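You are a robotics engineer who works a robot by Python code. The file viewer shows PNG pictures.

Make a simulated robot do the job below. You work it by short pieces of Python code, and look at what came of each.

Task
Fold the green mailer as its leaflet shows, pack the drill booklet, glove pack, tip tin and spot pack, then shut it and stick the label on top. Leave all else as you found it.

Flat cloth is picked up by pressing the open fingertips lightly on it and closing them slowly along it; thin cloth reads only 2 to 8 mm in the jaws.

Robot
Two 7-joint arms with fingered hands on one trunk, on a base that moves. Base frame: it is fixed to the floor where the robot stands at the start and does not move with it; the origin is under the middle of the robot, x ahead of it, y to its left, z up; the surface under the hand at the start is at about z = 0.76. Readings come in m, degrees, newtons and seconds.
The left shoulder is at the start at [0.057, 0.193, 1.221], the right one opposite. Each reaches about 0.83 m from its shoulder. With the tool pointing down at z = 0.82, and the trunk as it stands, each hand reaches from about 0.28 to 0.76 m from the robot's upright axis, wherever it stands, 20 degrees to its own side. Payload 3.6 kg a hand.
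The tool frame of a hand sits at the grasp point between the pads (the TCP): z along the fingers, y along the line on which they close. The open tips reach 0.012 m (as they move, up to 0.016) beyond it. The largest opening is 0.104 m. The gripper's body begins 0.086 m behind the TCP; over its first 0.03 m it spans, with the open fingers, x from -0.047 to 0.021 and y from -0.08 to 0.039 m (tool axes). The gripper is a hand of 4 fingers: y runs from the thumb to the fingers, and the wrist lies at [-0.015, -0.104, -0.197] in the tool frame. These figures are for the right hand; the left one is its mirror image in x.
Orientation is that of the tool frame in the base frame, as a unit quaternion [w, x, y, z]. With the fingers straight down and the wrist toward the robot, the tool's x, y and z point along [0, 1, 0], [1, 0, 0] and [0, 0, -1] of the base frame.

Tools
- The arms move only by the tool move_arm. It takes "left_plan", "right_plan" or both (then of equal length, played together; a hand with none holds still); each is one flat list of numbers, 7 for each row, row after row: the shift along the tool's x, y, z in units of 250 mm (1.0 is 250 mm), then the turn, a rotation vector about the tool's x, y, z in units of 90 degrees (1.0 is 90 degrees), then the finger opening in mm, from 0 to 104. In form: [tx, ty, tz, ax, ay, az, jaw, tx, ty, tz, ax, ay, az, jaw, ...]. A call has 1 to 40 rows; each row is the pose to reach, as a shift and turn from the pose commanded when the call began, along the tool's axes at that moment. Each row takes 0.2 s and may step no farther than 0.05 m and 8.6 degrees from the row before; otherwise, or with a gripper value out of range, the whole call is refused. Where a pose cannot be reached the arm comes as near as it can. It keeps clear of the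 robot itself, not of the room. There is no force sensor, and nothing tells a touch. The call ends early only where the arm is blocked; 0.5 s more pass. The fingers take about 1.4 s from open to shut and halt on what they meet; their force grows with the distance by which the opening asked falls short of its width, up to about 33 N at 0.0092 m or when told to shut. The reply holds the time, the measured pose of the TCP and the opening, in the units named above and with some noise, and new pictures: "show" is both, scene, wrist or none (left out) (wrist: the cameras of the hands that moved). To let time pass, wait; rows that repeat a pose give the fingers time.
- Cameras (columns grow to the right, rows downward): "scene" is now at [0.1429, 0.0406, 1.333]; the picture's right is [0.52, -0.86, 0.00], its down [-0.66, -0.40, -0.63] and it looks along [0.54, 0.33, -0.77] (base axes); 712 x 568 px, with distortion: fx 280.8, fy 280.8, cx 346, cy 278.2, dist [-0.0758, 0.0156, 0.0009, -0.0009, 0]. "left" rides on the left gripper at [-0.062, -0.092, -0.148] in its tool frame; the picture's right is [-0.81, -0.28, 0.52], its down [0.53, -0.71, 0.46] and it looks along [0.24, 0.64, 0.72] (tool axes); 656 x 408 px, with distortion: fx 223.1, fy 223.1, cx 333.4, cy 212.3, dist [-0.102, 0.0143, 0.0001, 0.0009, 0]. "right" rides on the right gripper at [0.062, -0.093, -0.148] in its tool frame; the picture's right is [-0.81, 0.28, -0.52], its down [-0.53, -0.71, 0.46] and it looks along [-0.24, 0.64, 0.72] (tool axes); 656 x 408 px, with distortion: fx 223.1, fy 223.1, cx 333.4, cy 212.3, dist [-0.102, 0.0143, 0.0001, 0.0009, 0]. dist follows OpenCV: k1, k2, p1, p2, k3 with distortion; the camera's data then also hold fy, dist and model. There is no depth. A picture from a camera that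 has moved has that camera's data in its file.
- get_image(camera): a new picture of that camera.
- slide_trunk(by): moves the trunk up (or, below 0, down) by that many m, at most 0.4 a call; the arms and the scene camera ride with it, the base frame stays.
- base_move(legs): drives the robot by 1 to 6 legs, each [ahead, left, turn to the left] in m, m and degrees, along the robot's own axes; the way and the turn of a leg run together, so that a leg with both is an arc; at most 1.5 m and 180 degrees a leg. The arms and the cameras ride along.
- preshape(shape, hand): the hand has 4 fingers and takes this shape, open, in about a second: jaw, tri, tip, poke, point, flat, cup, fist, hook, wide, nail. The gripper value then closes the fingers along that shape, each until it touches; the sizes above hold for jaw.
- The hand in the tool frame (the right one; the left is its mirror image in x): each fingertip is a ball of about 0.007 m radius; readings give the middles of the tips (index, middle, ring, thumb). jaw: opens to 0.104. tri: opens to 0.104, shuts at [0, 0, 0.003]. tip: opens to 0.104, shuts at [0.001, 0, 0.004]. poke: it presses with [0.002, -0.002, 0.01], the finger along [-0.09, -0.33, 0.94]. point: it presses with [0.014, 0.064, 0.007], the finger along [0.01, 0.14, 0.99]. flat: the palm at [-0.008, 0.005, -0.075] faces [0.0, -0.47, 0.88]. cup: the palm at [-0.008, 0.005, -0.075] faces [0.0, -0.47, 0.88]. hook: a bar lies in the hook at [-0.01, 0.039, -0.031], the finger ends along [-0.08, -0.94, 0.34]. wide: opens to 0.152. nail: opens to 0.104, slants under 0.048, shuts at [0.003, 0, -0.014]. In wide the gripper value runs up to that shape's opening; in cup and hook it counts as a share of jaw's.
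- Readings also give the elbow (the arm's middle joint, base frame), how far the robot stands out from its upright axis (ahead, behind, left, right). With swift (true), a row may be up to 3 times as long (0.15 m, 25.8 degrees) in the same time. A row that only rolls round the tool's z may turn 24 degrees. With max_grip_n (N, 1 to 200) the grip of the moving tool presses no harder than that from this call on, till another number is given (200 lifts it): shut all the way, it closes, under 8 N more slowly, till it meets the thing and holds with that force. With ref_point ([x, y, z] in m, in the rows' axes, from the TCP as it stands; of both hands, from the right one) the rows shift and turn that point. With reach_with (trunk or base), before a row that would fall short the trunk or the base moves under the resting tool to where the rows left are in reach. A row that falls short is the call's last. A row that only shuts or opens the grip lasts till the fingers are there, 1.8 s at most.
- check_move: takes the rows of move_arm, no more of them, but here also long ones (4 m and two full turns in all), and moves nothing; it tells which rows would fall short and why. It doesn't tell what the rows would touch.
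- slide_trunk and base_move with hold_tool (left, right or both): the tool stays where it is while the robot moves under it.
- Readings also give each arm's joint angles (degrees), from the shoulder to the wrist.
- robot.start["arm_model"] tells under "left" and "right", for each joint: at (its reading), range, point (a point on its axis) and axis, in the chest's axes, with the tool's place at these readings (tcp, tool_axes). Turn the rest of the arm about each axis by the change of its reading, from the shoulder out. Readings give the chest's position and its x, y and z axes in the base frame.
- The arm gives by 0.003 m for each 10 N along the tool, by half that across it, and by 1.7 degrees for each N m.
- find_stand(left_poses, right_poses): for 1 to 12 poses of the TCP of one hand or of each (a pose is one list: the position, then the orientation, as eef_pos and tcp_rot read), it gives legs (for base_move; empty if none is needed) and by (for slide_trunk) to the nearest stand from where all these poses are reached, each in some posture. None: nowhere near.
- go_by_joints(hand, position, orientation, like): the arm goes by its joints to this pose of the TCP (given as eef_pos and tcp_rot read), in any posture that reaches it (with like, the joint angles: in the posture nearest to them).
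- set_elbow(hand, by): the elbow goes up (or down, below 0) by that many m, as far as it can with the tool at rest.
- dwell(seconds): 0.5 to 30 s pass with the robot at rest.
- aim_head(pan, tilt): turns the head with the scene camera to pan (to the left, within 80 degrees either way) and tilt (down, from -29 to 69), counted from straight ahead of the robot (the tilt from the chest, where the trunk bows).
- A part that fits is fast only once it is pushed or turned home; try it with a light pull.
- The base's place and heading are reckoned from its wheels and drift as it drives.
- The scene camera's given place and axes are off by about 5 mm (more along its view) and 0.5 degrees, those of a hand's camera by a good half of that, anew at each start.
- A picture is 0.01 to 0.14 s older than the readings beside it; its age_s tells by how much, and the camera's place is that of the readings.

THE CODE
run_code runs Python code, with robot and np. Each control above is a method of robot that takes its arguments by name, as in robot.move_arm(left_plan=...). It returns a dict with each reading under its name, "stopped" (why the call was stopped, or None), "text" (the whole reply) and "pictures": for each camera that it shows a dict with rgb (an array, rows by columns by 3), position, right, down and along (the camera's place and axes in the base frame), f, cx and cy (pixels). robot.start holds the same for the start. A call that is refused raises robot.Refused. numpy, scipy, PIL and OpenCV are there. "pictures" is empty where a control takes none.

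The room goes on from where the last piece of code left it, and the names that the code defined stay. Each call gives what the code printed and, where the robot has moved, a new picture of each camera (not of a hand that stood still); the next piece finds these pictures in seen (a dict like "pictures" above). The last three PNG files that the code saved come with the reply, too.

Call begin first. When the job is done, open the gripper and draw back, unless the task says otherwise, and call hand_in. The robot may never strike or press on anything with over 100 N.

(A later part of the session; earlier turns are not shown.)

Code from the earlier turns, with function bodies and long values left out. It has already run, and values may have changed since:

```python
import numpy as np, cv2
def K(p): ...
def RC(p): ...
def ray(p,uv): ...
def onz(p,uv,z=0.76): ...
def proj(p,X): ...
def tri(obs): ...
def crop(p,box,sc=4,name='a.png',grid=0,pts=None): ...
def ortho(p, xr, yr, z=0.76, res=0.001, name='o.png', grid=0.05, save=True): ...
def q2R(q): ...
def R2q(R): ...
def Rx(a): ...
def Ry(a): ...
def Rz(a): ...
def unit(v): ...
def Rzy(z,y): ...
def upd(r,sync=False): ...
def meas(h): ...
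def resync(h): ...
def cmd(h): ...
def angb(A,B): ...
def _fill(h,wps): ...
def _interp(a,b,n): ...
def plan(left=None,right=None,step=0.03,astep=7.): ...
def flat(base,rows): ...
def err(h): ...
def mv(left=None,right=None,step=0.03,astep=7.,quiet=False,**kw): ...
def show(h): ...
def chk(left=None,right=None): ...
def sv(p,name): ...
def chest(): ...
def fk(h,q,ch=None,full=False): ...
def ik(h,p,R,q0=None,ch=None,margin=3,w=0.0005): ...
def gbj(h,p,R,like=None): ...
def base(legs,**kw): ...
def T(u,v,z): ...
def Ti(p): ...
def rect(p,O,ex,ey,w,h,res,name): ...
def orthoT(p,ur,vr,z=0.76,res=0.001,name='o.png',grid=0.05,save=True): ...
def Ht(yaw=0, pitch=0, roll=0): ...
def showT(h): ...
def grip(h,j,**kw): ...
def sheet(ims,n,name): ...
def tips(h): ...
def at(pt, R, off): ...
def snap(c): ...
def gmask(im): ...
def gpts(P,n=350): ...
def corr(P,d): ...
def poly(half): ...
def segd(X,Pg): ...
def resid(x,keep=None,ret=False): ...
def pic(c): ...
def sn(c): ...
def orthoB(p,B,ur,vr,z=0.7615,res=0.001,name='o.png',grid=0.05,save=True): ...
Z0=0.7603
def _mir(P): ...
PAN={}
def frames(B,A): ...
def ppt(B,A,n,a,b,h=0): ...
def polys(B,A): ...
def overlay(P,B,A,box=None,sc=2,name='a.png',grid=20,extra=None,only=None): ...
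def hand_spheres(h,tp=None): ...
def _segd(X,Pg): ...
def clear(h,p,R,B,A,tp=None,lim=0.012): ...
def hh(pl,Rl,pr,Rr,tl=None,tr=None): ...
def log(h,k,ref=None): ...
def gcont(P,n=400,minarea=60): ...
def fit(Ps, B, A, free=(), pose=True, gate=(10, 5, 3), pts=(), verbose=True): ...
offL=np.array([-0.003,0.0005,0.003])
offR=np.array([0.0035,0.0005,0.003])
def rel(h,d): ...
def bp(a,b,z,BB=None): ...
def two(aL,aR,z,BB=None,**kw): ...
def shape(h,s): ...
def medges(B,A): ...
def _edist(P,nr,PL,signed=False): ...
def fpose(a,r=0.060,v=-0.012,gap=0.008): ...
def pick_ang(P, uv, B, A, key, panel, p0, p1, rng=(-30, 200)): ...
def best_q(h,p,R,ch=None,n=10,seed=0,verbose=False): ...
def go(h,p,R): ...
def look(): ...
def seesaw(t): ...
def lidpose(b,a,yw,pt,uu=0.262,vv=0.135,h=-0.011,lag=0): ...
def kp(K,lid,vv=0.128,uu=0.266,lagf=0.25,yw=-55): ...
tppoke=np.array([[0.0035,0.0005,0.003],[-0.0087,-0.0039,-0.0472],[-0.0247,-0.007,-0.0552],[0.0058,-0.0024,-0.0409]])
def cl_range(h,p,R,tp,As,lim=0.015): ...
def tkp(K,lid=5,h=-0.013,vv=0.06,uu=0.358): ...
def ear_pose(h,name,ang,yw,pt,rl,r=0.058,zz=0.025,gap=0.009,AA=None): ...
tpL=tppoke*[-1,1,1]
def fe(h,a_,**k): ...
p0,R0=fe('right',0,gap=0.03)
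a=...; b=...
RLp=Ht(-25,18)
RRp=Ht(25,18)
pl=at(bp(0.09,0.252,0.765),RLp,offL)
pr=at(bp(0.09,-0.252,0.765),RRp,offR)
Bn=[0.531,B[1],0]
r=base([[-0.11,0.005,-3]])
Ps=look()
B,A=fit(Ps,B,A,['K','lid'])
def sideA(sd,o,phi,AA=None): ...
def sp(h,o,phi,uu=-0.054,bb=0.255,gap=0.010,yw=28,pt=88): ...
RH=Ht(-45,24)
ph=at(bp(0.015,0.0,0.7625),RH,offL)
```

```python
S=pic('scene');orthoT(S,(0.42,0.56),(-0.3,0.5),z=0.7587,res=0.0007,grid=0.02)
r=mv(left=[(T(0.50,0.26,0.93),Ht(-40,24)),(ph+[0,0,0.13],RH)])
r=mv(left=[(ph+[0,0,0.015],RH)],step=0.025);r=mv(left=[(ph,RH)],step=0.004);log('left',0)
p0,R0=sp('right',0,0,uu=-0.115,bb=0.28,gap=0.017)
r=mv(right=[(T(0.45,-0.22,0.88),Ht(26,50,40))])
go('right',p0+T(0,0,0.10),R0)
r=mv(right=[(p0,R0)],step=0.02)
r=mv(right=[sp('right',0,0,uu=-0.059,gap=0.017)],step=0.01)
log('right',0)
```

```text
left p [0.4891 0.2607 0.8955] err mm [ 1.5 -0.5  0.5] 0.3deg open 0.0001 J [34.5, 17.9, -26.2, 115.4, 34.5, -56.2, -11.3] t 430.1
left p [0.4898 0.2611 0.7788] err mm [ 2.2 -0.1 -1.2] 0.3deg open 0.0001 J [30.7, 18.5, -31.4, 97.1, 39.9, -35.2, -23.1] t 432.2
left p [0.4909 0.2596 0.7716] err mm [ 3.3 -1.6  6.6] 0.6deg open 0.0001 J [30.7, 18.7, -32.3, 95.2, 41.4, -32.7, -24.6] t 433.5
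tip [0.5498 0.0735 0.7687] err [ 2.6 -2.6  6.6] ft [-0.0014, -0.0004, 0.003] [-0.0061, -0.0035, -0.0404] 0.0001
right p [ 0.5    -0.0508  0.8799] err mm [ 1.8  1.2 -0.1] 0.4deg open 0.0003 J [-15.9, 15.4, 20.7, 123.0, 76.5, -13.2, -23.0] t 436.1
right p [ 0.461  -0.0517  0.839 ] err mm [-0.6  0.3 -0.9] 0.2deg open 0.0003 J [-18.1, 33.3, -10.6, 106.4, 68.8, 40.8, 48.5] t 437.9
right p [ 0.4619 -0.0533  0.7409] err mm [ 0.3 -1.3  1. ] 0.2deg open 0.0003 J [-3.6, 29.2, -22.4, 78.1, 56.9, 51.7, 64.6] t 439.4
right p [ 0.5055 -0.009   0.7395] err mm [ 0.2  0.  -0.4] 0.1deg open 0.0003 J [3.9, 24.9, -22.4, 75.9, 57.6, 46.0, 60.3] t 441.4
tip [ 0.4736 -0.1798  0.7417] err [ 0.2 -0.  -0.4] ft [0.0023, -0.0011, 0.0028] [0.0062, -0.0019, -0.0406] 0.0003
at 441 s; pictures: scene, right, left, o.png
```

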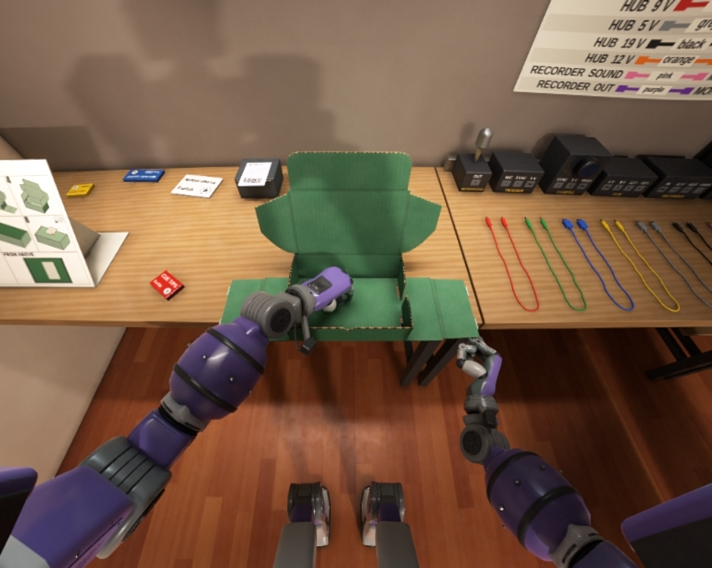

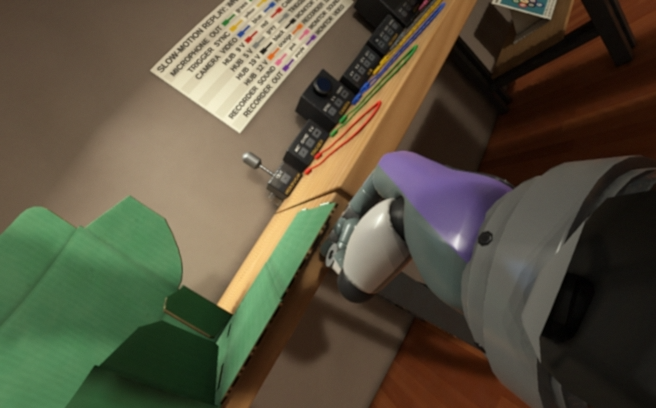

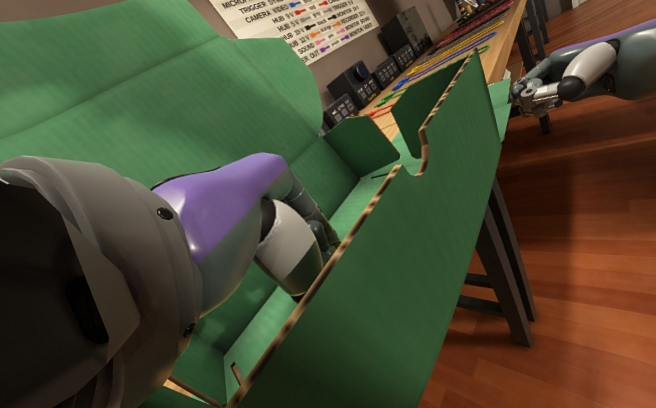

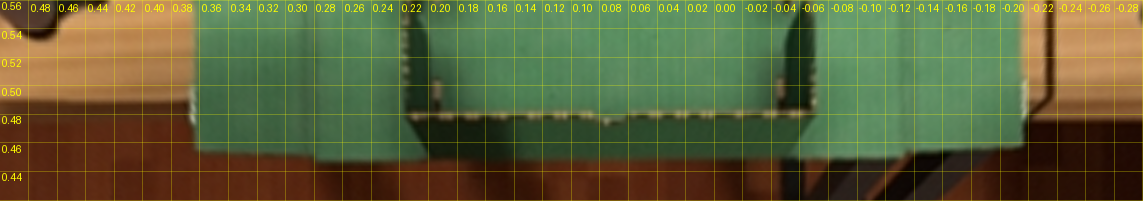

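```python
r=mv(right=[sp('right',0,0,uu=-0.059,gap=0.01),sp('right',8,1,uu=-0.058),sp('right',15,2,uu=-0.053),sp('right',25,3,uu=-0.05),sp('right',35,4,uu=-0.05),sp('right',45,4,uu=-0.05)],step=0.01)
log('right',0)
Ps=look();b,a=fit(Ps,B,sideA('R',42,4),['oR','iR'])
if 30<a['oR']<55:
    r=mv(right=[sp('right',o,5,uu=-0.05) for o in (55,65,75,85,90)],step=0.01)
    log('right',0)
    Ps=look();b,a=fit(Ps,B,sideA('R',86,5),['oR','iR'])
overlay(Ps[2],b,a,sc=1.6,name='a.png')
```

```text
right p [0.5026 0.0249 0.8443] err mm [0.3 0.  0.1] 0.1deg open 0.0003 J [-7.0, 20.3, -10.6, 105.8, 71.5, 29.4, 34.0] t 444.7
tip [ 0.4836 -0.1486  0.8471] err [ 0.3 -0.1  0.1] ft [0.0029, 0.0008, 0.0029] [0.0062, -0.0019, -0.0406] 0.0003
B [0.531, 0.0755, 0.1303] A {'F': 84.6, 'K': 81.6, 'lid': 0.2, 'fL': 7.0, 'eKL': 87.0, 'eFL': 90.0, 'eKR': 91.0, 'eFR': 90.0, 'oR': 41.8, 'sR': 2.0, 'iR': 8.3} n [298, 171, 386] med 0.48
right p [0.47   0.1093 0.8875] err mm [-0.5 -0.7  0.4] 0.1deg open 0.0003 J [-5.9, 13.3, -20.8, 115.3, 84.2, 33.8, 8.0] t 448.0
tip [ 0.4793 -0.0562  0.8903] err [-0.7 -0.5  0.4] ft [0.0029, -0.0022, 0.0015] [0.0062, -0.0019, -0.0406] 0.0003
B [0.5303, 0.0762, 0.2894] A {'F': 84.6, 'K': 81.6, 'lid': 0.2, 'fL': 7.0, 'eKL': 87.0, 'eFL': 90.0, 'eKR': 91.0, 'eFR': 90.0, 'oR': 90.2, 'sR': 2.5, 'iR': -1.6} n [257, 184, 337] med 0.74
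at 448 s; pictures: scene, right, a.png
```

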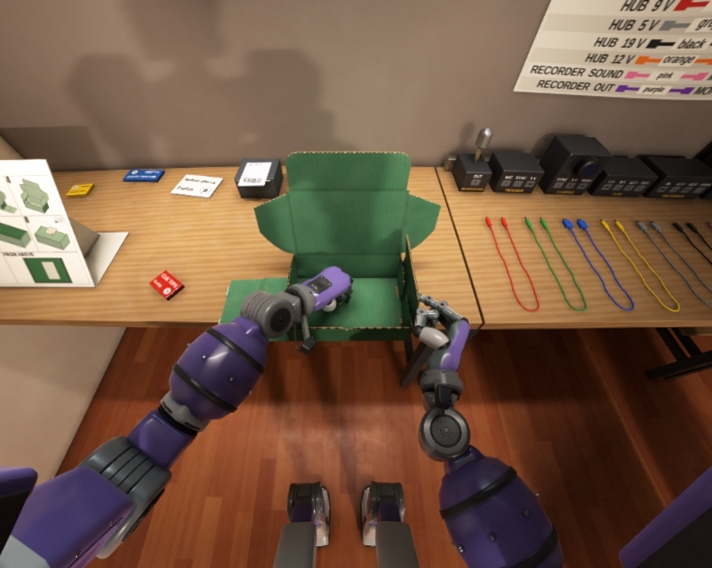

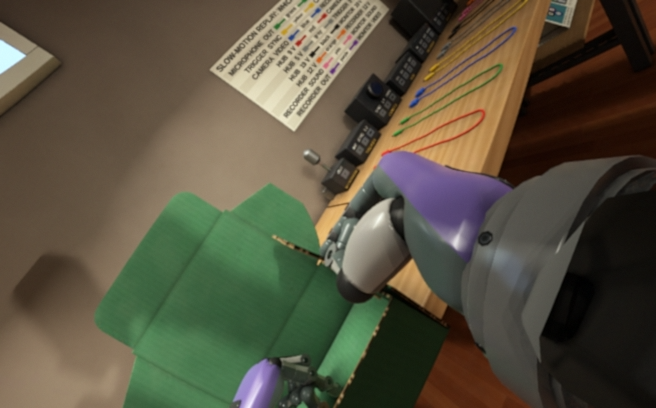

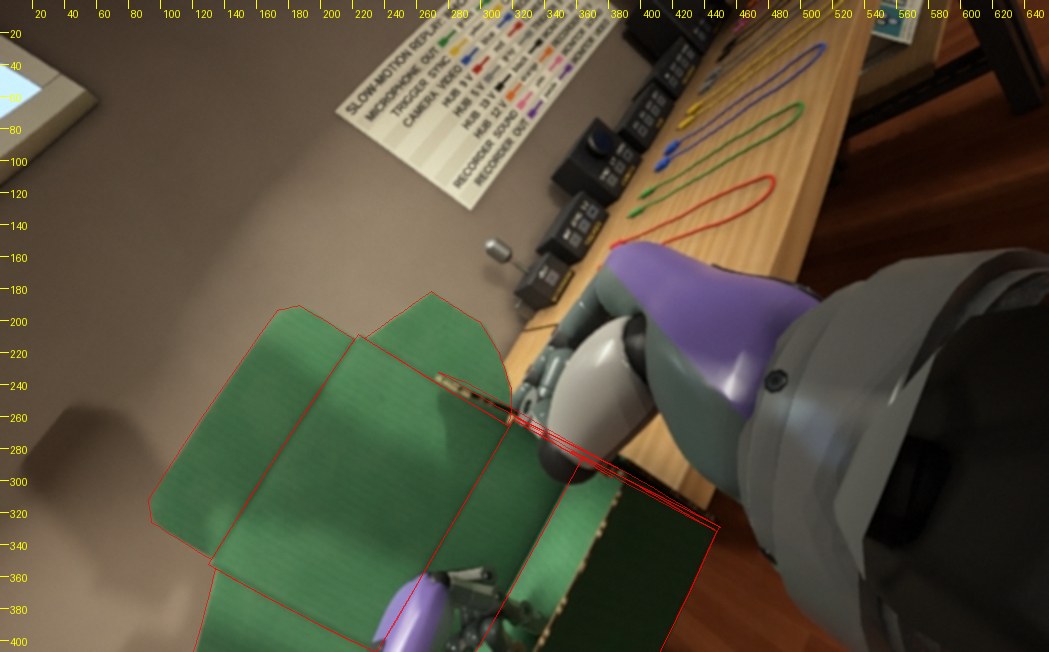

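```python
B=b
r=mv(right=[sp('right',90,ph_,uu=-0.05) for ph_ in (15,25)],step=0.008)
Ps=look();b,a=fit(Ps,B,sideA('R',90,18),['oR','iR'])
r=mv(right=[sp('right',o,ph_,uu=-0.05) for o,ph_ in ((90,5),(75,3),(60,2),(45,2),(35,2))],step=0.015)
r=mv(right=[(rel('right',(-0.06,-0.03,0)),None),(rel('right',(-0.06,-0.05,0.08)),None)])
Ps=look();b,a=fit(Ps,B,sideA('R',50,4),['oR','iR'])
overlay(Ps[0],b,a,(200,140,520,380),3.4,name='a.png')
```

```text
right p [0.4637 0.1266 0.8859] err mm [ 1.4 -0.6 -0.4] 0.1deg open 0.0003 J [-4.8, 12.3, -23.9, 114.5, 83.7, 36.1, 6.6] t 449.2
B [0.5302, 0.0762, 0.2156] A {'F': 84.6, 'K': 81.6, 'lid': 0.2, 'fL': 7.0, 'eKL': 87.0, 'eFL': 90.0, 'eKR': 91.0, 'eFR': 90.0, 'oR': 90.1, 'sR': 9.0, 'iR': 22.8} n [270, 179, 317] med 0.51
right p [0.5053 0.013  0.824 ] err mm [ 0.4  0.4 -0.5] 0.1deg open 0.0003 J [-3.6, 28.8, -18.8, 100.5, 75.8, 39.0, 37.4] t 452.4
right p [ 0.4662 -0.0551  0.9048] err mm [ 0.4 -0.1  0.3] 0.2deg open 0.0003 J [-25.1, 39.9, -5.5, 121.3, 84.5, 40.2, 35.1] t 454.1
B [0.5299, 0.0744, 0.7729] A {'F': 84.6, 'K': 81.6, 'lid': 0.2, 'fL': 7.0, 'eKL': 87.0, 'eFL': 90.0, 'eKR': 91.0, 'eFR': 90.0, 'oR': 58.6, 'sR': 2.0, 'iR': 2.2} n [305, 231, 373] med 0.68
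at 454 s; pictures: scene, right, a.png
```

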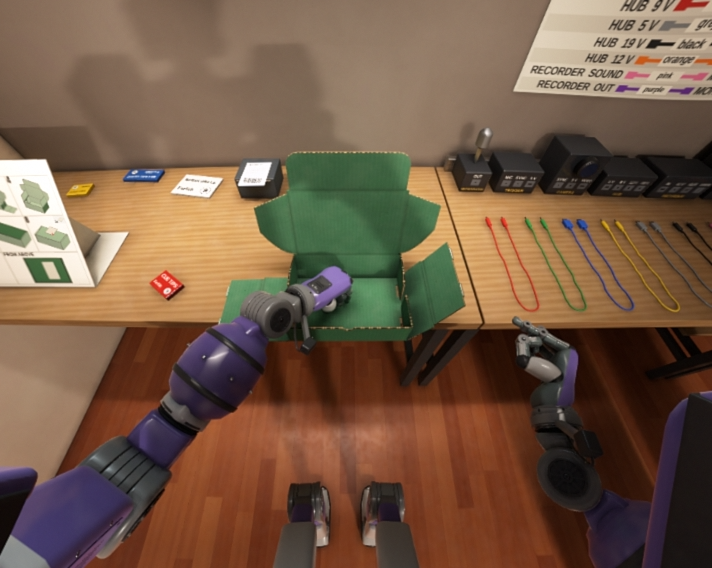

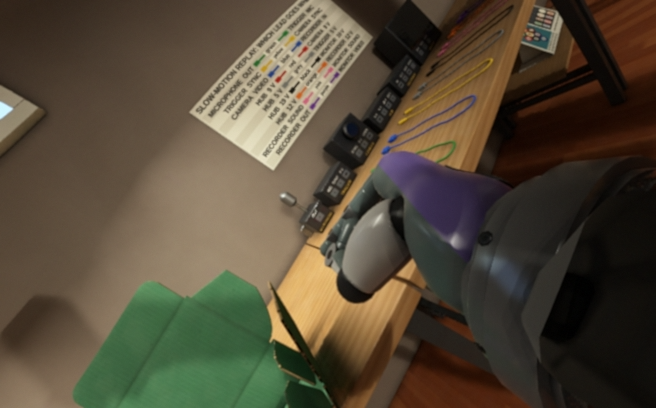

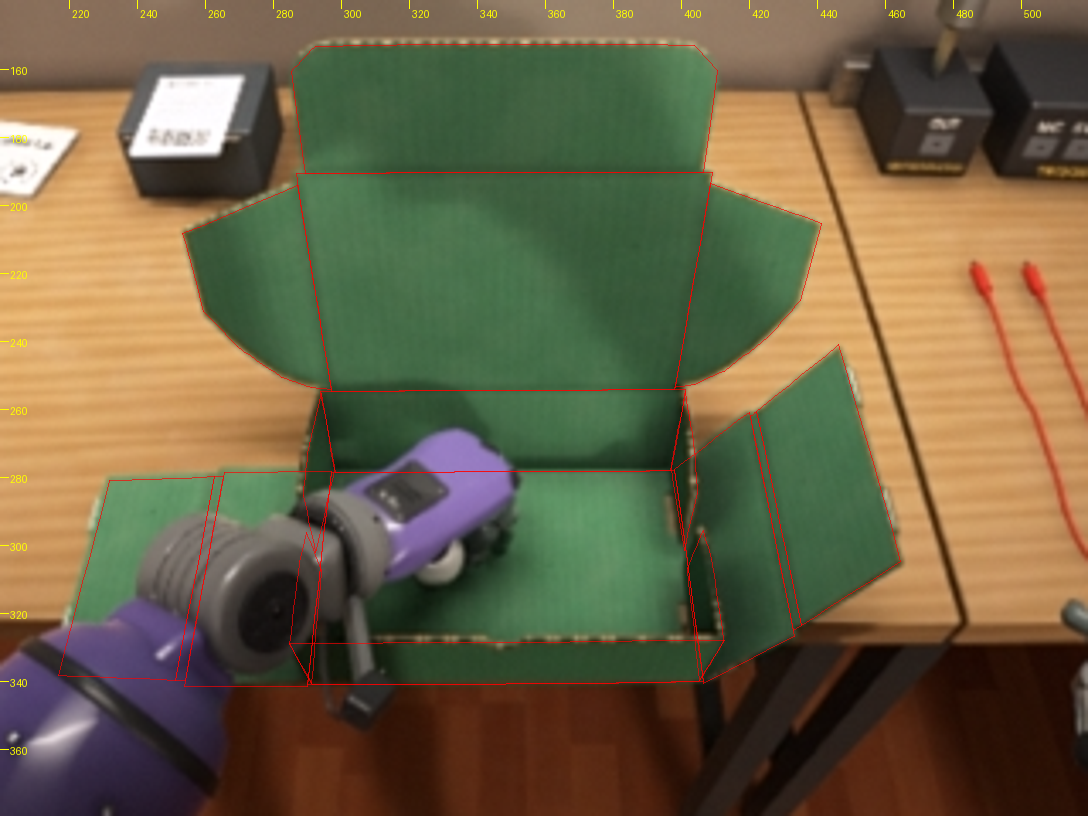

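```python
def clear_arm(h,q,B,A,lim=0.03):
    pts=fk(h,q,full=True)[2];C=Ti(pts[5]+(pts[3]-pts[5])*np.linspace(0,1,12)[:,None]);rr=np.interp(np.linspace(0,1,12),[0,.2,.35,.65,.8,1],[.05,.045,.065,.065,.045,.055])
    F=frames(B,A);out={}
    for n in PAN:
        Lc=(C-F[n][:3,3])@F[n][:3,:3];d=(np.hypot(_segd(Lc[:,:2],np.array(PAN[n][2])),Lc[:,2])-rr).min()
        if d<lim: out[n]=round(d*1000)
    m=C[:,0]>0.44
    if m.any() and (C[m,2]-rr[m]-0.7587).min()<lim: out['table']=round((C[m,2]-rr[m]-0.7587).min()*1000)
    return out
B=b;A=a
RH=Ht(28,22);ph=at(bp(0.018,0.0,0.7625),RH,offR);q=best_q('right',ph,RH,n=6)
print(clear('right',ph,RH,B,A,tppoke,lim=0.015),clear_arm('right',q,B,A),q)
r=mv(left=[(rel('left',(0,0,0.012)),None)],step=0.004)
r=mv(left=[(rel('left',(0,0,0.11)),None),(T(0.46,0.33,0.90),Ht(-26,50,-40))])
r=mv(right=[(T(0.42,-0.12,0.94),Ht(28,50,45))])
go('right',ph+T(-0.03,0,0.15),RH)
r=mv(right=[(ph+[0,0,0.11],RH),(ph+[0,0,0.015],RH)],step=0.025);r=mv(right=[(ph,RH)],step=0.004);log('right',0)
p0,R0=sp('left',0,0,uu=-0.115,bb=0.28,gap=0.017)
go('left',p0+T(0,0,0.10),R0)
r=mv(left=[(p0,R0)],step=0.02)
r=mv(left=[sp('left',0,0,uu=-0.058,gap=0.017)],step=0.01)
log('left',0)
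```

```text
{'f0-base': -7, 'palm-F': 14, 'flange-F': 8, 'f0-table': -4} {} [ 36.7546  26.3574 -50.6738 100.1864  -5.9026 -36.0197  39.4732]
left p [0.4887 0.2614 0.7777] err mm [1.1 0.2 0.7] 0.2deg open 0.0001 J [30.6, 18.7, -31.6, 96.9, 40.1, -34.7, -23.2] t 455.7
left p [0.3212 0.4645 0.8974] err mm [ 2.6 -3.5 -2.6] 0.2deg open 0.0001 J [-14.0, 13.0, 14.0, 129.2, 42.2, -14.4, 6.3] t 458.9
right p [0.4371 0.0338 0.9366] err mm [ 1.4  2.2 -3.4] 0.3deg open 0.0003 J [-20.4, 52.7, -13.9, 143.7, 121.7, 44.6, -57.3] t 461.3
right p [0.4615 0.2459 0.9155] err mm [-0.7  1.3  0.4] 0.3deg open 0.0003 J [36.9, 26.3, -40.8, 128.8, 6.2, -64.7, 27.7] t 464.9
right p [0.4913 0.2529 0.7808] err mm [ 0.9 -2.   0.7] 0.2deg open 0.0003 J [31.9, 23.0, -42.5, 103.2, -0.3, -37.8, 27.1] t 467.1
right p [0.491  0.2547 0.773 ] err mm [ 0.6 -0.2  7.9] 0.9deg open 0.0003 J [31.5, 22.4, -42.3, 101.0, -1.0, -35.1, 27.2] t 468.4
tip [0.549  0.0731 0.7715] err [ 0.5 -0.4  7.9] ft [0.0021, 0.0009, 0.002] [0.0072, -0.003, -0.0412] 0.0003
left p [0.2604 0.4722 0.8401] err mm [-1.3 -0.3 -0.3] 0.2deg open 0.0001 J [-19.6, 25.8, -5.9, 107.6, 61.1, 35.2, 50.5] t 470.1
left p [0.2614 0.4724 0.7403] err mm [-0.3 -0.1 -0.1] 0.2deg open 0.0001 J [-5.8, 24.8, -17.6, 79.5, 51.4, 48.8, 65.1] t 472.2
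left p [0.3225 0.4696 0.741 ] err mm [-1.4  0.1  0.6] 0.1deg open 0.0001 J [2.1, 20.8, -17.6, 77.2, 52.0, 43.1, 61.1] t 474.1
tip [0.467  0.3285 0.7432] err [-1.2  0.6  0.6] ft [-0.0023, -0.0002, 0.0031] [-0.0065, -0.003, -0.0409] 0.0001
at 474 s; pictures: scene, right, left
```

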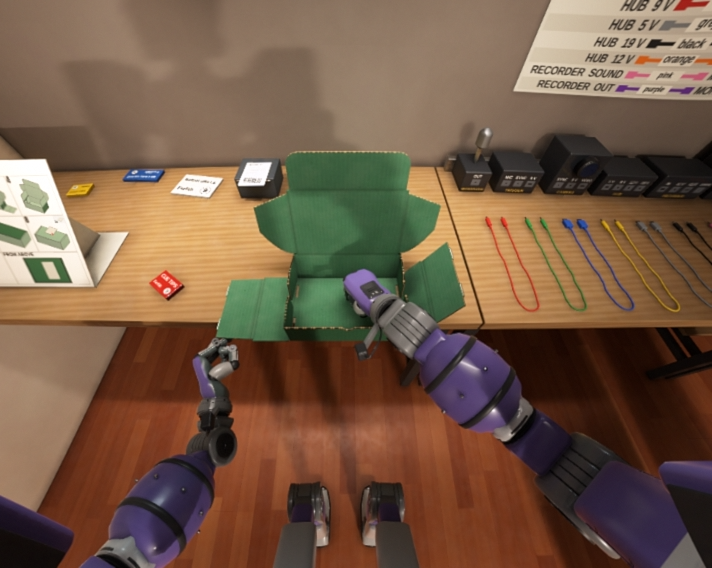

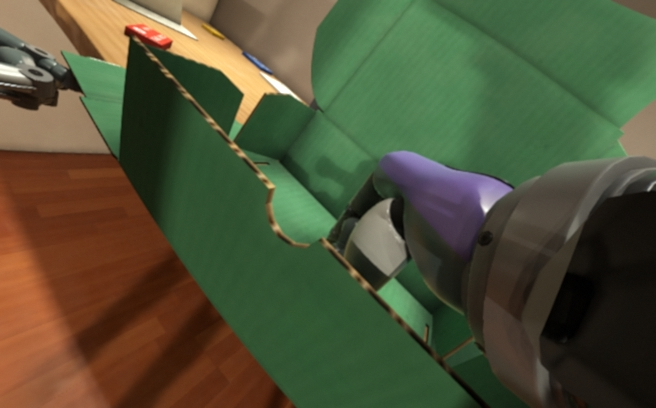

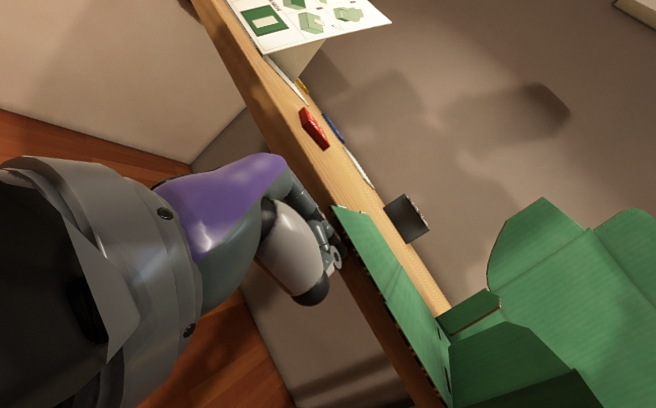

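```python
print([hh(*sp('left',90,ph_,uu=-0.05),ph,RH,tpL,tppoke) for ph_ in (5,25)])
r=mv(left=[sp('left',0,0,uu=-0.057,gap=0.01),sp('left',8,1,uu=-0.056),sp('left',15,2,uu=-0.052)]+[sp('left',o,4,uu=-0.05) for o in (25,35,45,55,65,75,85,90)],step=0.01)
log('left',0)
if not r.get('bad'):
    r=mv(left=[sp('left',90,ph_,uu=-0.05) for ph_ in (15,25)],step=0.008)
    Ps=look();overlay(Ps[1],B,sideA('L',90,25),sc=1.6,name='b.png')
    r=mv(left=[sp('left',o,ph_,uu=-0.05) for o,ph_ in ((90,5),(75,3),(60,2),(45,2),(35,2))],step=0.015)
    r=mv(left=[(rel('left',(-0.05,0.03,0)),None),(rel('left',(-0.05,0.05,0.06)),None)])
    Ps=look();b,a=fit(Ps,B,sideA('L',56,4),['oL','iL','oR'])
    overlay(Ps[0],b,a,(200,140,520,380),3.4,name='a.png')
```

```text
[(107, 'thp', 'cam'), (90, 'thp', 'cam')]
left p [0.3745 0.3582 0.8887] err mm [-0.6  0.7  1.2] 0.2deg open 0.0001 J [-5.6, 12.9, -22.8, 115.2, 84.1, 35.7, 6.7] t 480.2
tip [0.4775 0.2067 0.8905] err [-0.3  0.8  1.2] ft [-0.0019, 0.0004, 0.0028] [-0.0065, -0.003, -0.0409] 0.0001
left p [0.3822 0.3402 0.8875] err mm [ 0.7 -0.7  0.7] 0.2deg open 0.0001 J [-4.1, 12.0, -25.9, 114.1, 83.8, 38.1, 5.4] t 481.6
left p [0.3368 0.4547 0.8258] err mm [-1.1 -0.4  0.8] 0.2deg open 0.0001 J [-3.6, 28.3, -20.2, 101.3, 77.1, 40.3, 35.1] t 484.9
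left p [0.2732 0.486  0.8865] err mm [-0.6  1.1  1.5] 0.2deg open 0.0001 J [-20.2, 39.4, -10.2, 117.1, 83.9, 41.8, 35.1] t 486.4
B [0.5281, 0.0727, 0.0717] A {'F': 84.6, 'K': 81.6, 'lid': 0.2, 'fL': 7.0, 'eKL': 87.0, 'eFL': 90.0, 'eKR': 91.0, 'eFR': 90.0, 'oR': 56.5, 'sR': 2.0, 'iR': 2.2, 'oL': 57.6, 'sL': 2.0, 'iL': -3.0} n [276, 298, 188] med 0.52
at 486 s; pictures: scene, left, b.png, a.png
```

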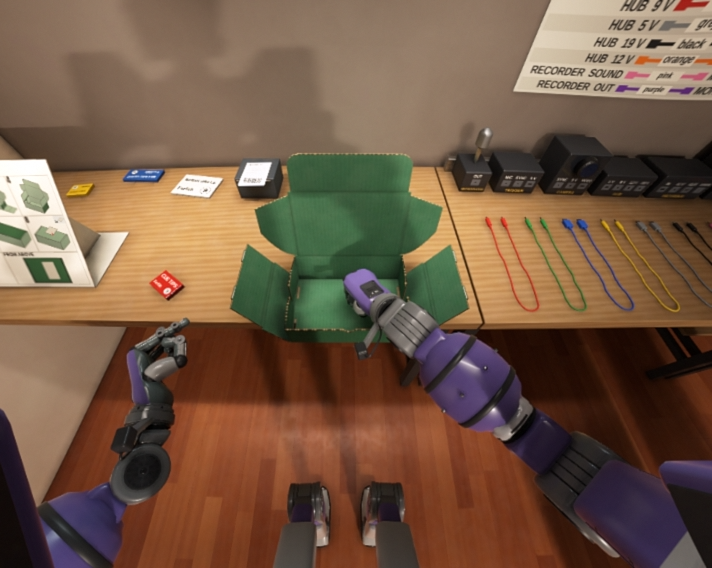

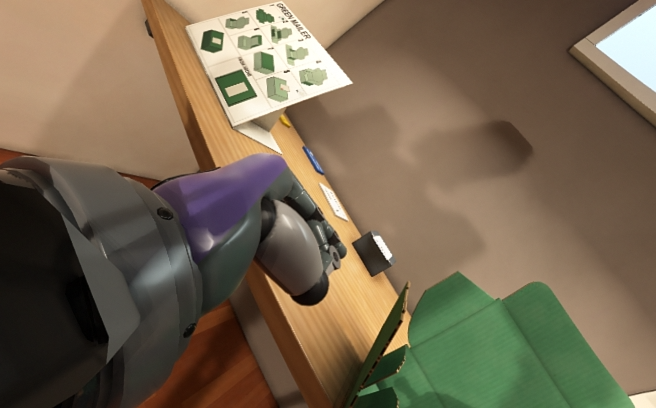

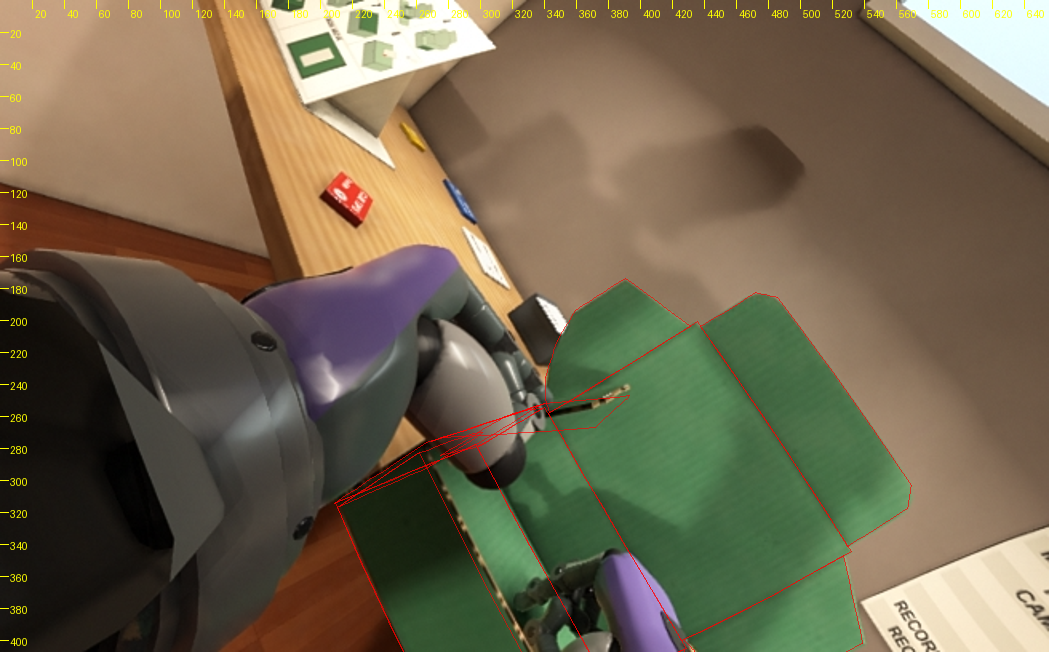

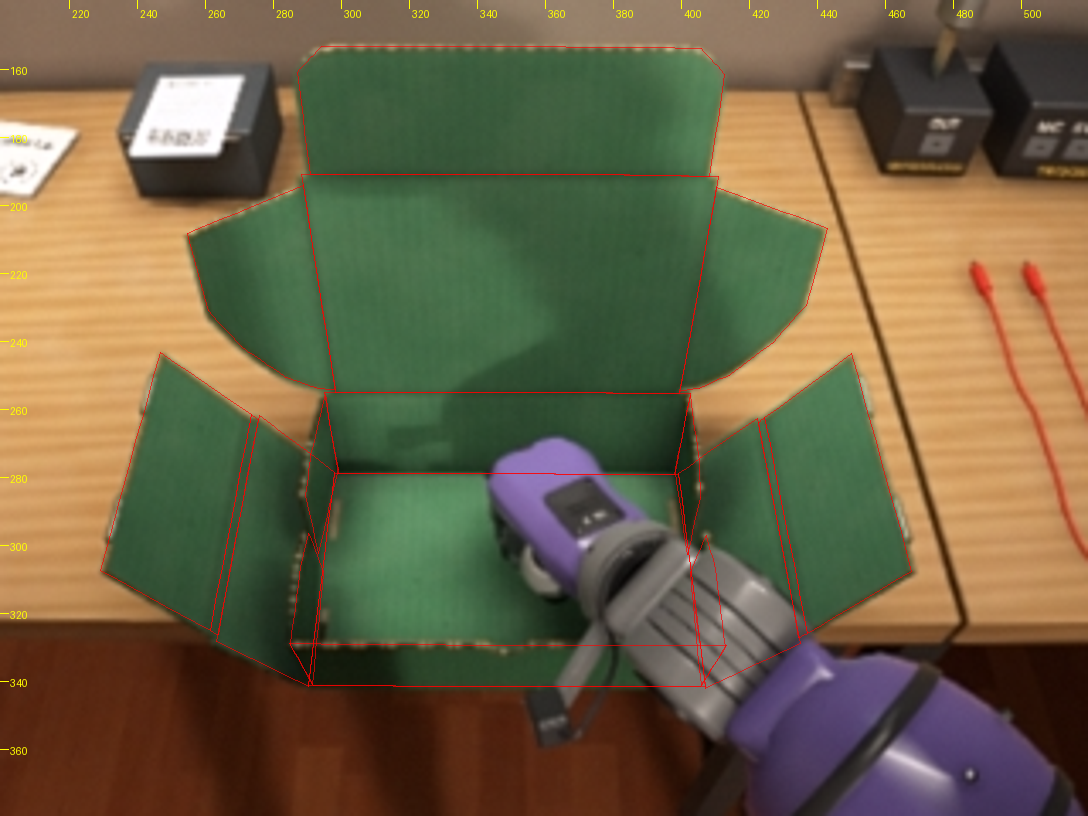

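```python
B=b;A=dict(a,iL=0)
r=mv(right=[(rel('right',(0,0,0.012)),None)],step=0.004)
r=mv(right=[(rel('right',(0,0,0.10)),None),(rel('right',(-0.10,-0.06,0.12)),Ht(15,45))])
RLp=Ht(-10,55);RRp=Ht(10,55)
pl=at(bp(-0.108,0.10,0.779),RLp,offL);pr=at(bp(-0.108,-0.10,0.779),RRp,offR)
print(hh(pl,RLp,pr,RRp),clear('left',at(bp(-0.092,0.10,0.779),RLp,offL),RLp,B,A))
r=mv(left=[(pl+T(-0.01,0.06,0.08),RLp),(pl,RLp)],right=[(pr+T(-0.01,-0.01,0.10),RRp),(pr,RRp)],step=0.02)
Bn=[0.585,0.075,0.0]
if not r.get('bad'):
    two((-0.095,0.10),(-0.095,-0.10),0.779,Bn,step=0.008)
    two((-0.125,0.10),(-0.125,-0.10),0.785,Bn,quiet=True)
    two((-0.13,0.16),(-0.13,-0.16),0.91,Bn)
    Ps=look();B,A=fit(Ps,Bn,A,['K','oL','oR'])
```

```text
right p [0.4912 0.2537 0.7763] err mm [ 0.8 -1.2 -0.8] 0.3deg open 0.0003 J [31.7, 22.7, -42.4, 102.5, -0.4, -37.2, 26.9] t 487.8
right p [0.4175 0.1665 0.8976] err mm [0.4 2.3 0.5] 0.3deg open 0.0003 J [-6.3, 19.6, -24.6, 133.6, -41.1, -23.8, 44.7] t 489.9
(93, 'cam', 'cam') {'f0-F': 0, 'f1p-F': 10, 'f1-F': 12, 'f1p-eFL': 11}
left p [0.3325 0.3095 0.7797] err mm [ 0.6  0.6 -0.6] 0.2deg open 0.0001 J [-7.3, 20.2, -27.4, 101.7, 44.2, 34.2, -37.8] t 494.7
right p [0.4022 0.1132 0.7794] err mm [-1.2 -1.  -0.9] 0.2deg open 0.0003 J [-3.9, 27.9, -35.2, 102.0, -122.6, -41.6, 134.5] t 494.7
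left p [0.396  0.3351 0.7806] err mm [-0.8 -0.1  0.3] 0.2deg open 0.0001 J [2.5, 17.7, -25.7, 97.0, 47.3, 27.6, -38.3] t 497.5
right p [0.4665 0.1403 0.7798] err mm [-1.6 -0.2 -0.5] 0.2deg open 0.0003 J [5.9, 24.9, -33.8, 97.1, -118.0, -34.9, 133.0] t 497.5
left p [0.3428 0.3803 0.9102] err mm [-0.5  0.8 -1.1] 0.3deg open 0.0001 J [-15.6, 15.8, -3.8, 130.2, 55.8, 3.3, -46.0] t 499.9
right p [0.4548 0.072  0.9115] err mm [-1.1 -0.1  0.2] 0.2deg open 0.0003 J [-15.1, 27.8, -10.0, 130.5, -95.1, -16.1, 110.1] t 499.9
B [0.5856, 0.0753, -0.083] A {'F': 84.6, 'K': 82.4, 'lid': 0.2, 'fL': 7.0, 'eKL': 87.0, 'eFL': 90.0, 'eKR': 91.0, 'eFR': 90.0, 'oR': 54.8, 'sR': 2.0, 'iR': 2.2, 'oL': 55.9, 'sL': 2.0, 'iL': 0.0} n [305, 377, 394] med 0.59
at 500 s; pictures: scene, right, left
```

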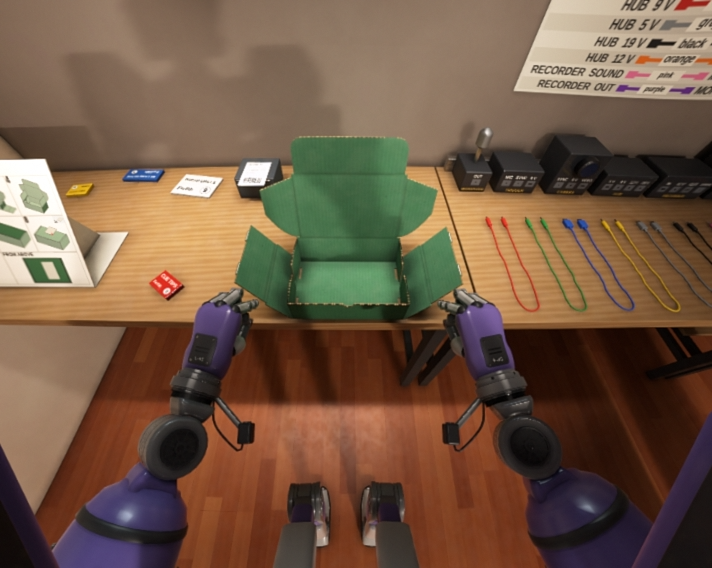

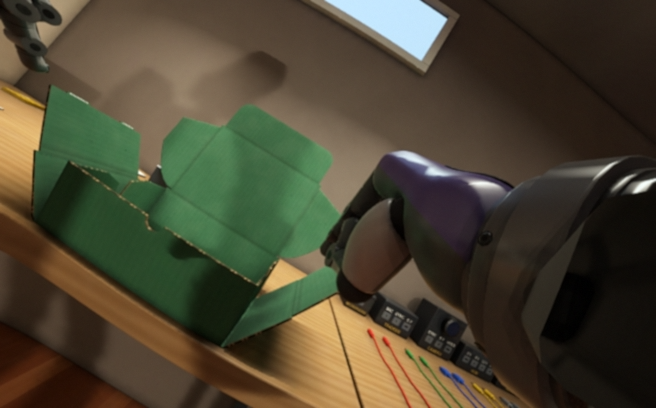

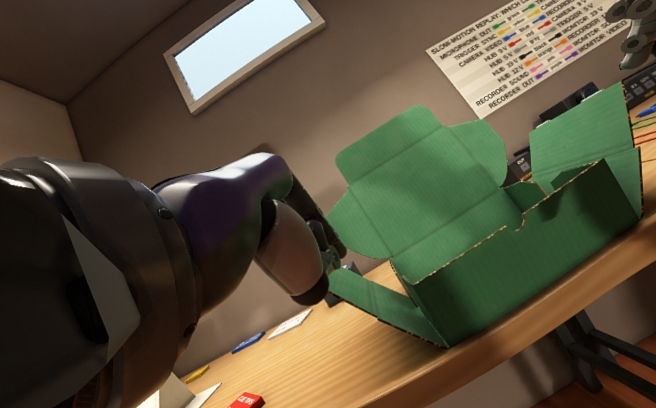

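```python
def jawtips(h,op):
    y=op/2000+0.007;s=1 if h=='right' else -1
    return np.array([(0.006*s,y,0.004),(-0.011*s,y,0.004),(-0.028*s,y+0.001,0.0005),(0,-y,0.003)])
def roll_pose(h,o,phi,d=0.05,th=None,op=56,thz=None,uu=-0.008,gap=0.009,tin=0.0):
    sd=h[0].upper();sg=1 if h=='left' else -1
    aa=sideA(sd,o,phi);f=ppt([0,0,0],aa,'i'+sd,0,sg*(0.2105+d),-gap);f=np.array([f[1]*sg,f[2]-Z0])
    if thz is not None:
        t=np.array([0.1345-tin,thz]);dv=f-t;th=np.degrees(np.arctan2(dv[1],-dv[0]));op=(np.linalg.norm(dv)-0.014)*1000
    R=Ht(-90*sg+B[2],th)
    tp=jawtips(h,op);off=np.array([0,tp[1][1],0.004])
    return at(bp(uu,sg*f[0],Z0+f[1]),R,off),R,float(op)
PATH=[(55,3,dict(th=58,gap=0.022)),(55,3,dict(th=58)),(70,4,dict(th=54)),(88,5,dict(th=48)),(90,25,dict(th=44)),(90,45,dict(th=38)),(90,65,dict(th=31)),(90,80,dict(th=26)),
      (90,92,dict(thz=0.066)),(90,105,dict(thz=0.061)),(90,120,dict(thz=0.055)),(90,135,dict(thz=0.048)),(90,150,dict(thz=0.041)),(90,165,dict(thz=0.034)),(90,180,dict(thz=0.030))]
r=mv(left=[(T(0.42,0.36,0.93),Ht(-30,50))],right=[(T(0.42,-0.17,0.93),Ht(20,45))])
r=base([[0.11,0,0]])
Ps=look();B,A=fit(Ps,B,A,['K','oL','oR'])
RH=Ht(25,22);ph=at(bp(0.018,-0.04,0.7625),RH,offR);q=best_q('right',ph,RH,n=6)
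print(clear('right',ph,RH,B,A,tppoke,lim=0.015),clear_arm('right',q,B,A),q)
q=None
for o,phi,k in PATH:
    p,R,op=roll_pose('left',o,phi,**k);q=best_q('left',p,R,n=6) if q is None else ik('left',p,R,q)[0]
    print(o,phi,Ti(p),round(op),{k_:v for k_,v in clear('left',p,R,B,sideA('L',o,phi),jawtips('left',op),lim=0.006).items()},hh(p,R,ph,RH,jawtips('left',op),tppoke)[0],np.round(q),Ti(fk('left',q,full=True)[2][3]).round(2))
```

```text
left p [0.2715 0.4833 0.9306] err mm [0.8 0.9 0.6] 0.2deg open 0.0001 J [-51.4, 72.4, 22.6, 121.2, 51.8, 36.6, -0.1] t 501.3
right p [ 0.4512 -0.0156  0.9287] err mm [-1.6 -0.3 -1.3] 0.3deg open 0.0003 J [-37.1, 53.2, 14.7, 134.8, -99.2, -13.3, 140.8] t 501.3
None [0.1376, 0.1314, 20.3] [0.378, 0.26, 0.565, 0.524]
B [0.5828, 0.0746, 0.2639] A {'F': 84.6, 'K': 82.0, 'lid': 0.2, 'fL': 7.0, 'eKL': 87.0, 'eFL': 90.0, 'eKR': 91.0, 'eFR': 90.0, 'oR': 55.3, 'sR': 2.0, 'iR': 2.2, 'oL': 55.4, 'sL': 2.0, 'iL': 0.0} n [319, 331, 333] med 0.65
{'f0-base': -7, 'palm-F': 14, 'flange-F': 7, 'palm-eFR': 15, 'flange-eFR': 11, 'f0-table': -4} {} [ 20.8891  30.4537 -41.7209 112.0891 -11.5231 -36.3507  38.3041]
55 3 [0.5737 0.3158 0.8332] 56 {} 238 [ 56.  46. -61.  44. -16.  99.  53.] [0.37 0.48 1.03]
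55 3 [0.5737 0.3047 0.8401] 56 {'f0-iL': 0, 'f1-iL': 0, 'f2-iL': 1} 227 [ 55.  48. -60.  50. -15.  95.  54.] [0.36 0.49 1.03]
70 4 [0.5739 0.2752 0.8599] 56 {'f0-iL': 0, 'f1-iL': 0, 'f2-iL': 1} 197 [ 54.  54. -60.  67. -16.  82.  58.] [0.35 0.51 1.05]
88 5 [0.5741 0.2355 0.8723] 56 {'f0-iL': 0, 'f1-iL': 0, 'f2-iL': 2} 157 [ 55.  58. -62.  81. -20.  68.  63.] [0.34 0.52 1.07]
90 25 [0.5742 0.2136 0.8728] 56 {'f0-iL': 0, 'f1-iL': 0, 'f2-iL': 3} 134 [ 57.  58. -64.  87. -24.  61.  67.] [0.35 0.52 1.07]
90 45 [0.5742 0.1986 0.8681] 56 {'f0-iL': 0, 'f1-iL': 0, 'f2-iL': 3} 116 [ 60.  59. -67.  92. -31.  54.  74.] [0.35 0.52 1.08]
90 65 [0.5743 0.1871 0.859 ] 56 {'f0-iL': 0, 'f1-iL': 0, 'f2-iL': 4} 100 [ 65.  58. -71.  96. -39.  48.  82.] [0.36 0.52 1.09]
90 80 [0.5743 0.1814 0.8496] 56 {'th-eFL': 6, 'th-oL': 2, 'th-sL': 4, 'f0-iL': 0, 'f1-iL': 0, 'f2-iL': 4} 92 [ 68.  58. -75.  98. -46.  44.  89.] [0.37 0.52 1.09]
90 92 [0.5743 0.1785 0.8422] 54 {'th-eFL': 3, 'th-oL': 0, 'th-sL': 4, 'f0-iL': 0, 'f1-iL': 0, 'f2-iL': 4} 89 [ 72.  57. -79. 100. -54.  42.  97.] [0.38 0.52 1.1 ]
90 105 [0.5743 0.1777 0.8338] 53 {'th-eFL': 3, 'th-oL': 0, 'th-sL': 5, 'f0-iL': 0, 'f1-iL': 0, 'f2-iL': 4} 89 [ 76.  56. -84. 102. -63.  40. 106.] [0.39 0.51 1.1 ]
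90 120 [0.5743 0.1785 0.824 ] 49 {'th-eFL': 3, 'th-oL': 0, 'th-sL': 5, 'f0-iL': 0, 'f1-iL': 0, 'f2-iL': 3} 86 [ 80.  55. -88. 103. -73.  40. 117.] [0.4  0.51 1.11]
90 135 [0.5743 0.181  0.8143] 43 {'th-eFL': 3, 'th-oL': 0, 'th-sL': 6, 'f0-iL': 0, 'f1-iL': 0, 'f2-iL': 3} 85 [ 82.  53. -91. 104. -80.  41. 124.] [0.41 0.5  1.11]
90 150 [0.5743 0.1851 0.8055] 34 {'th-eFL': 3, 'th-oL': 0, 'f0-iL': 0, 'f1-iL': 0, 'f2-iL': 3} 89 [ 84.  52. -93. 104. -85.  41. 129.] [0.42 0.5  1.11]
90 165 [0.5743 0.1905 0.798 ] 23 {'th-eFL': 2, 'th-oL': -1, 'f0-iL': 0, 'f1-iL': 0, 'f2-iL': 2} 97 [ 84.  52. -93. 103. -86.  42. 129.] [0.42 0.5  1.11]
90 180 [0.5742 0.1966 0.7935] 11 {'f0-eFL': 4, 'th-eFL': 2, 'th-oL': -1, 'f0-iL': 0, 'f1-iL': 0, 'f2-iL': 1, 'th-iL': 6} 104 [ 84.  51. -94. 103. -89.  43. 132.] [0.42 0.5  1.11]
at 503 s; pictures: scene, right, left
```

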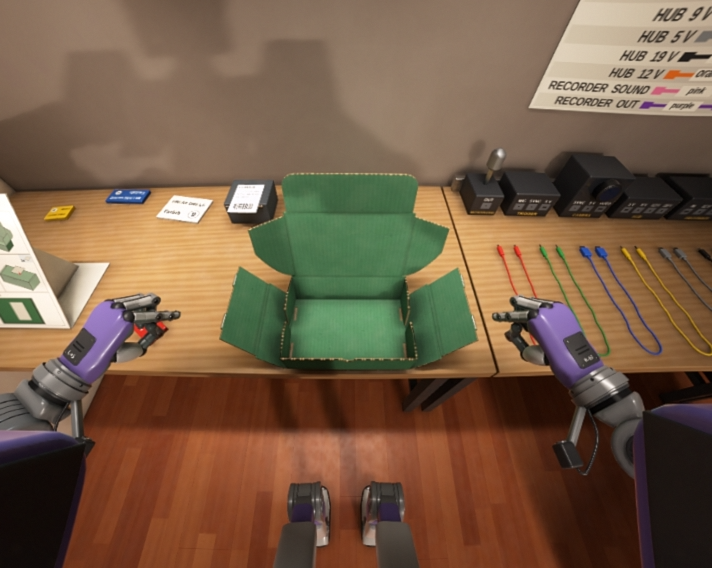

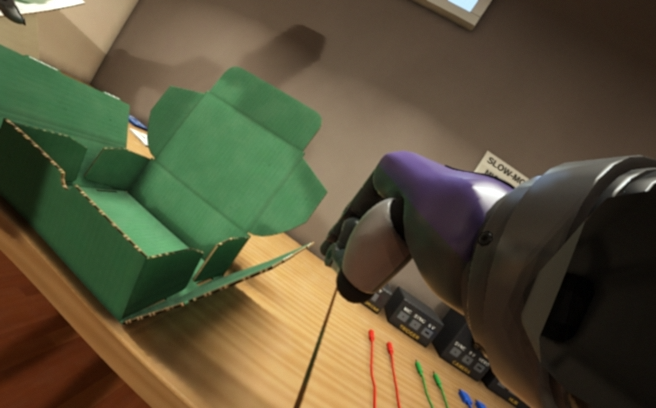

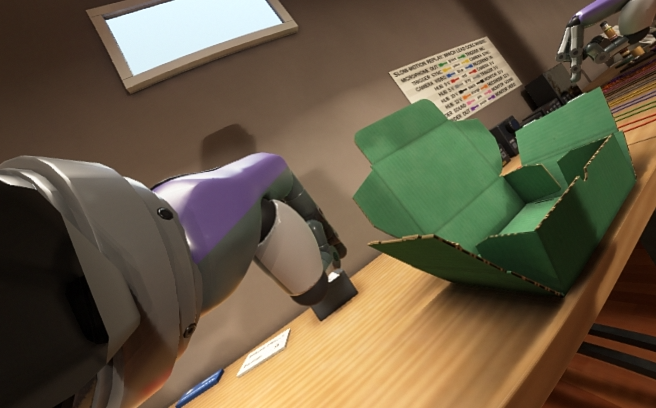

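```python
go('right',ph+T(-0.04,0,0.15),RH)
r=mv(right=[(ph+[0,0,0.11],RH),(ph+[0,0,0.015],RH)],step=0.025);r=mv(right=[(ph,RH)],step=0.004);log('right',0)
shape('left','jaw');grip('left',56)
p0,R0,op=roll_pose('left',55,3,th=56,gap=0.03)
r=mv(left=[(T(0.54,0.40,0.95),Ht(-55,52))])
go('left',p0+T(0,0.04,0.08),R0)
r=mv(left=[(p0+T(0,0.035,0.0),R0),(p0,R0)],step=0.015)
if not r.get('bad'):
    r=mv(left=[roll_pose('left',o,phi,**k) for o,phi,k in PATH[1:6]],step=0.008)
    Ps=look();b,a=fit(Ps,B,sideA('L',90,42),['K'])
    overlay(Ps[1],b,a,sc=1.6,name='a.png');overlay(Ps[0],b,a,(180,200,420,400),4.5,name='b.png')
```

```text
no IK right
right p [0.555  0.2352 0.7798] err mm [ 1.2 -0.3 -0.3] 0.3deg open 0.0003 J [30.8, 38.3, -54.2, 114.7, -16.2, -41.0, 54.0] t 506.0
right p [0.5555 0.2349 0.7708] err mm [ 1.7 -0.6  5.7] 0.8deg open 0.0003 J [29.9, 37.4, -53.7, 112.8, -17.9, -39.0, 54.5] t 507.2
tip [0.6026 0.0318 0.7679] err [ 1.4 -1.2  5.7] ft [0.0018, -0.0001, 0.0031] [0.0075, -0.0033, -0.0408] 0.0003
left p [0.3667 0.56   0.9507] err mm [-2.9 -1.2  0.7] 0.2deg open 0.0561 J [-54.4, 83.3, 33.4, 98.3, 20.3, 60.8, 38.7] t 511.9
left p [0.4139 0.5391 0.9112] err mm [0.1 0.6 1.5] 0.3deg open 0.0561 J [49.4, 55.1, -39.9, 56.5, -23.7, 99.9, 67.2] t 515.6
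left p [0.4266 0.5018 0.83  ] err mm [-0.9  0.9  0.3] 0.2deg open 0.0561 J [50.9, 43.1, -43.4, 41.7, -30.2, 101.9, 57.6] t 517.9
left p [0.472  0.3833 0.8681] err mm [ 1.  -0.6 -0. ] 0.3deg open 0.0553 J [48.6, 53.8, -48.6, 90.9, -42.6, 59.8, 81.4] t 522.1
B [0.5767, 0.071, 1.0055] A {'F': 84.6, 'K': 81.7, 'lid': 0.2, 'fL': 7.0, 'eKL': 87.0, 'eFL': 90.0, 'eKR': 91.0, 'eFR': 90.0, 'oR': 55.3, 'sR': 2.0, 'iR': 2.2, 'oL': 90.0, 'sL': 21.0, 'iL': 21.0} n [315, 275, 145] med 0.62
at 522 s; pictures: scene, right, left, a.png, b.png
```

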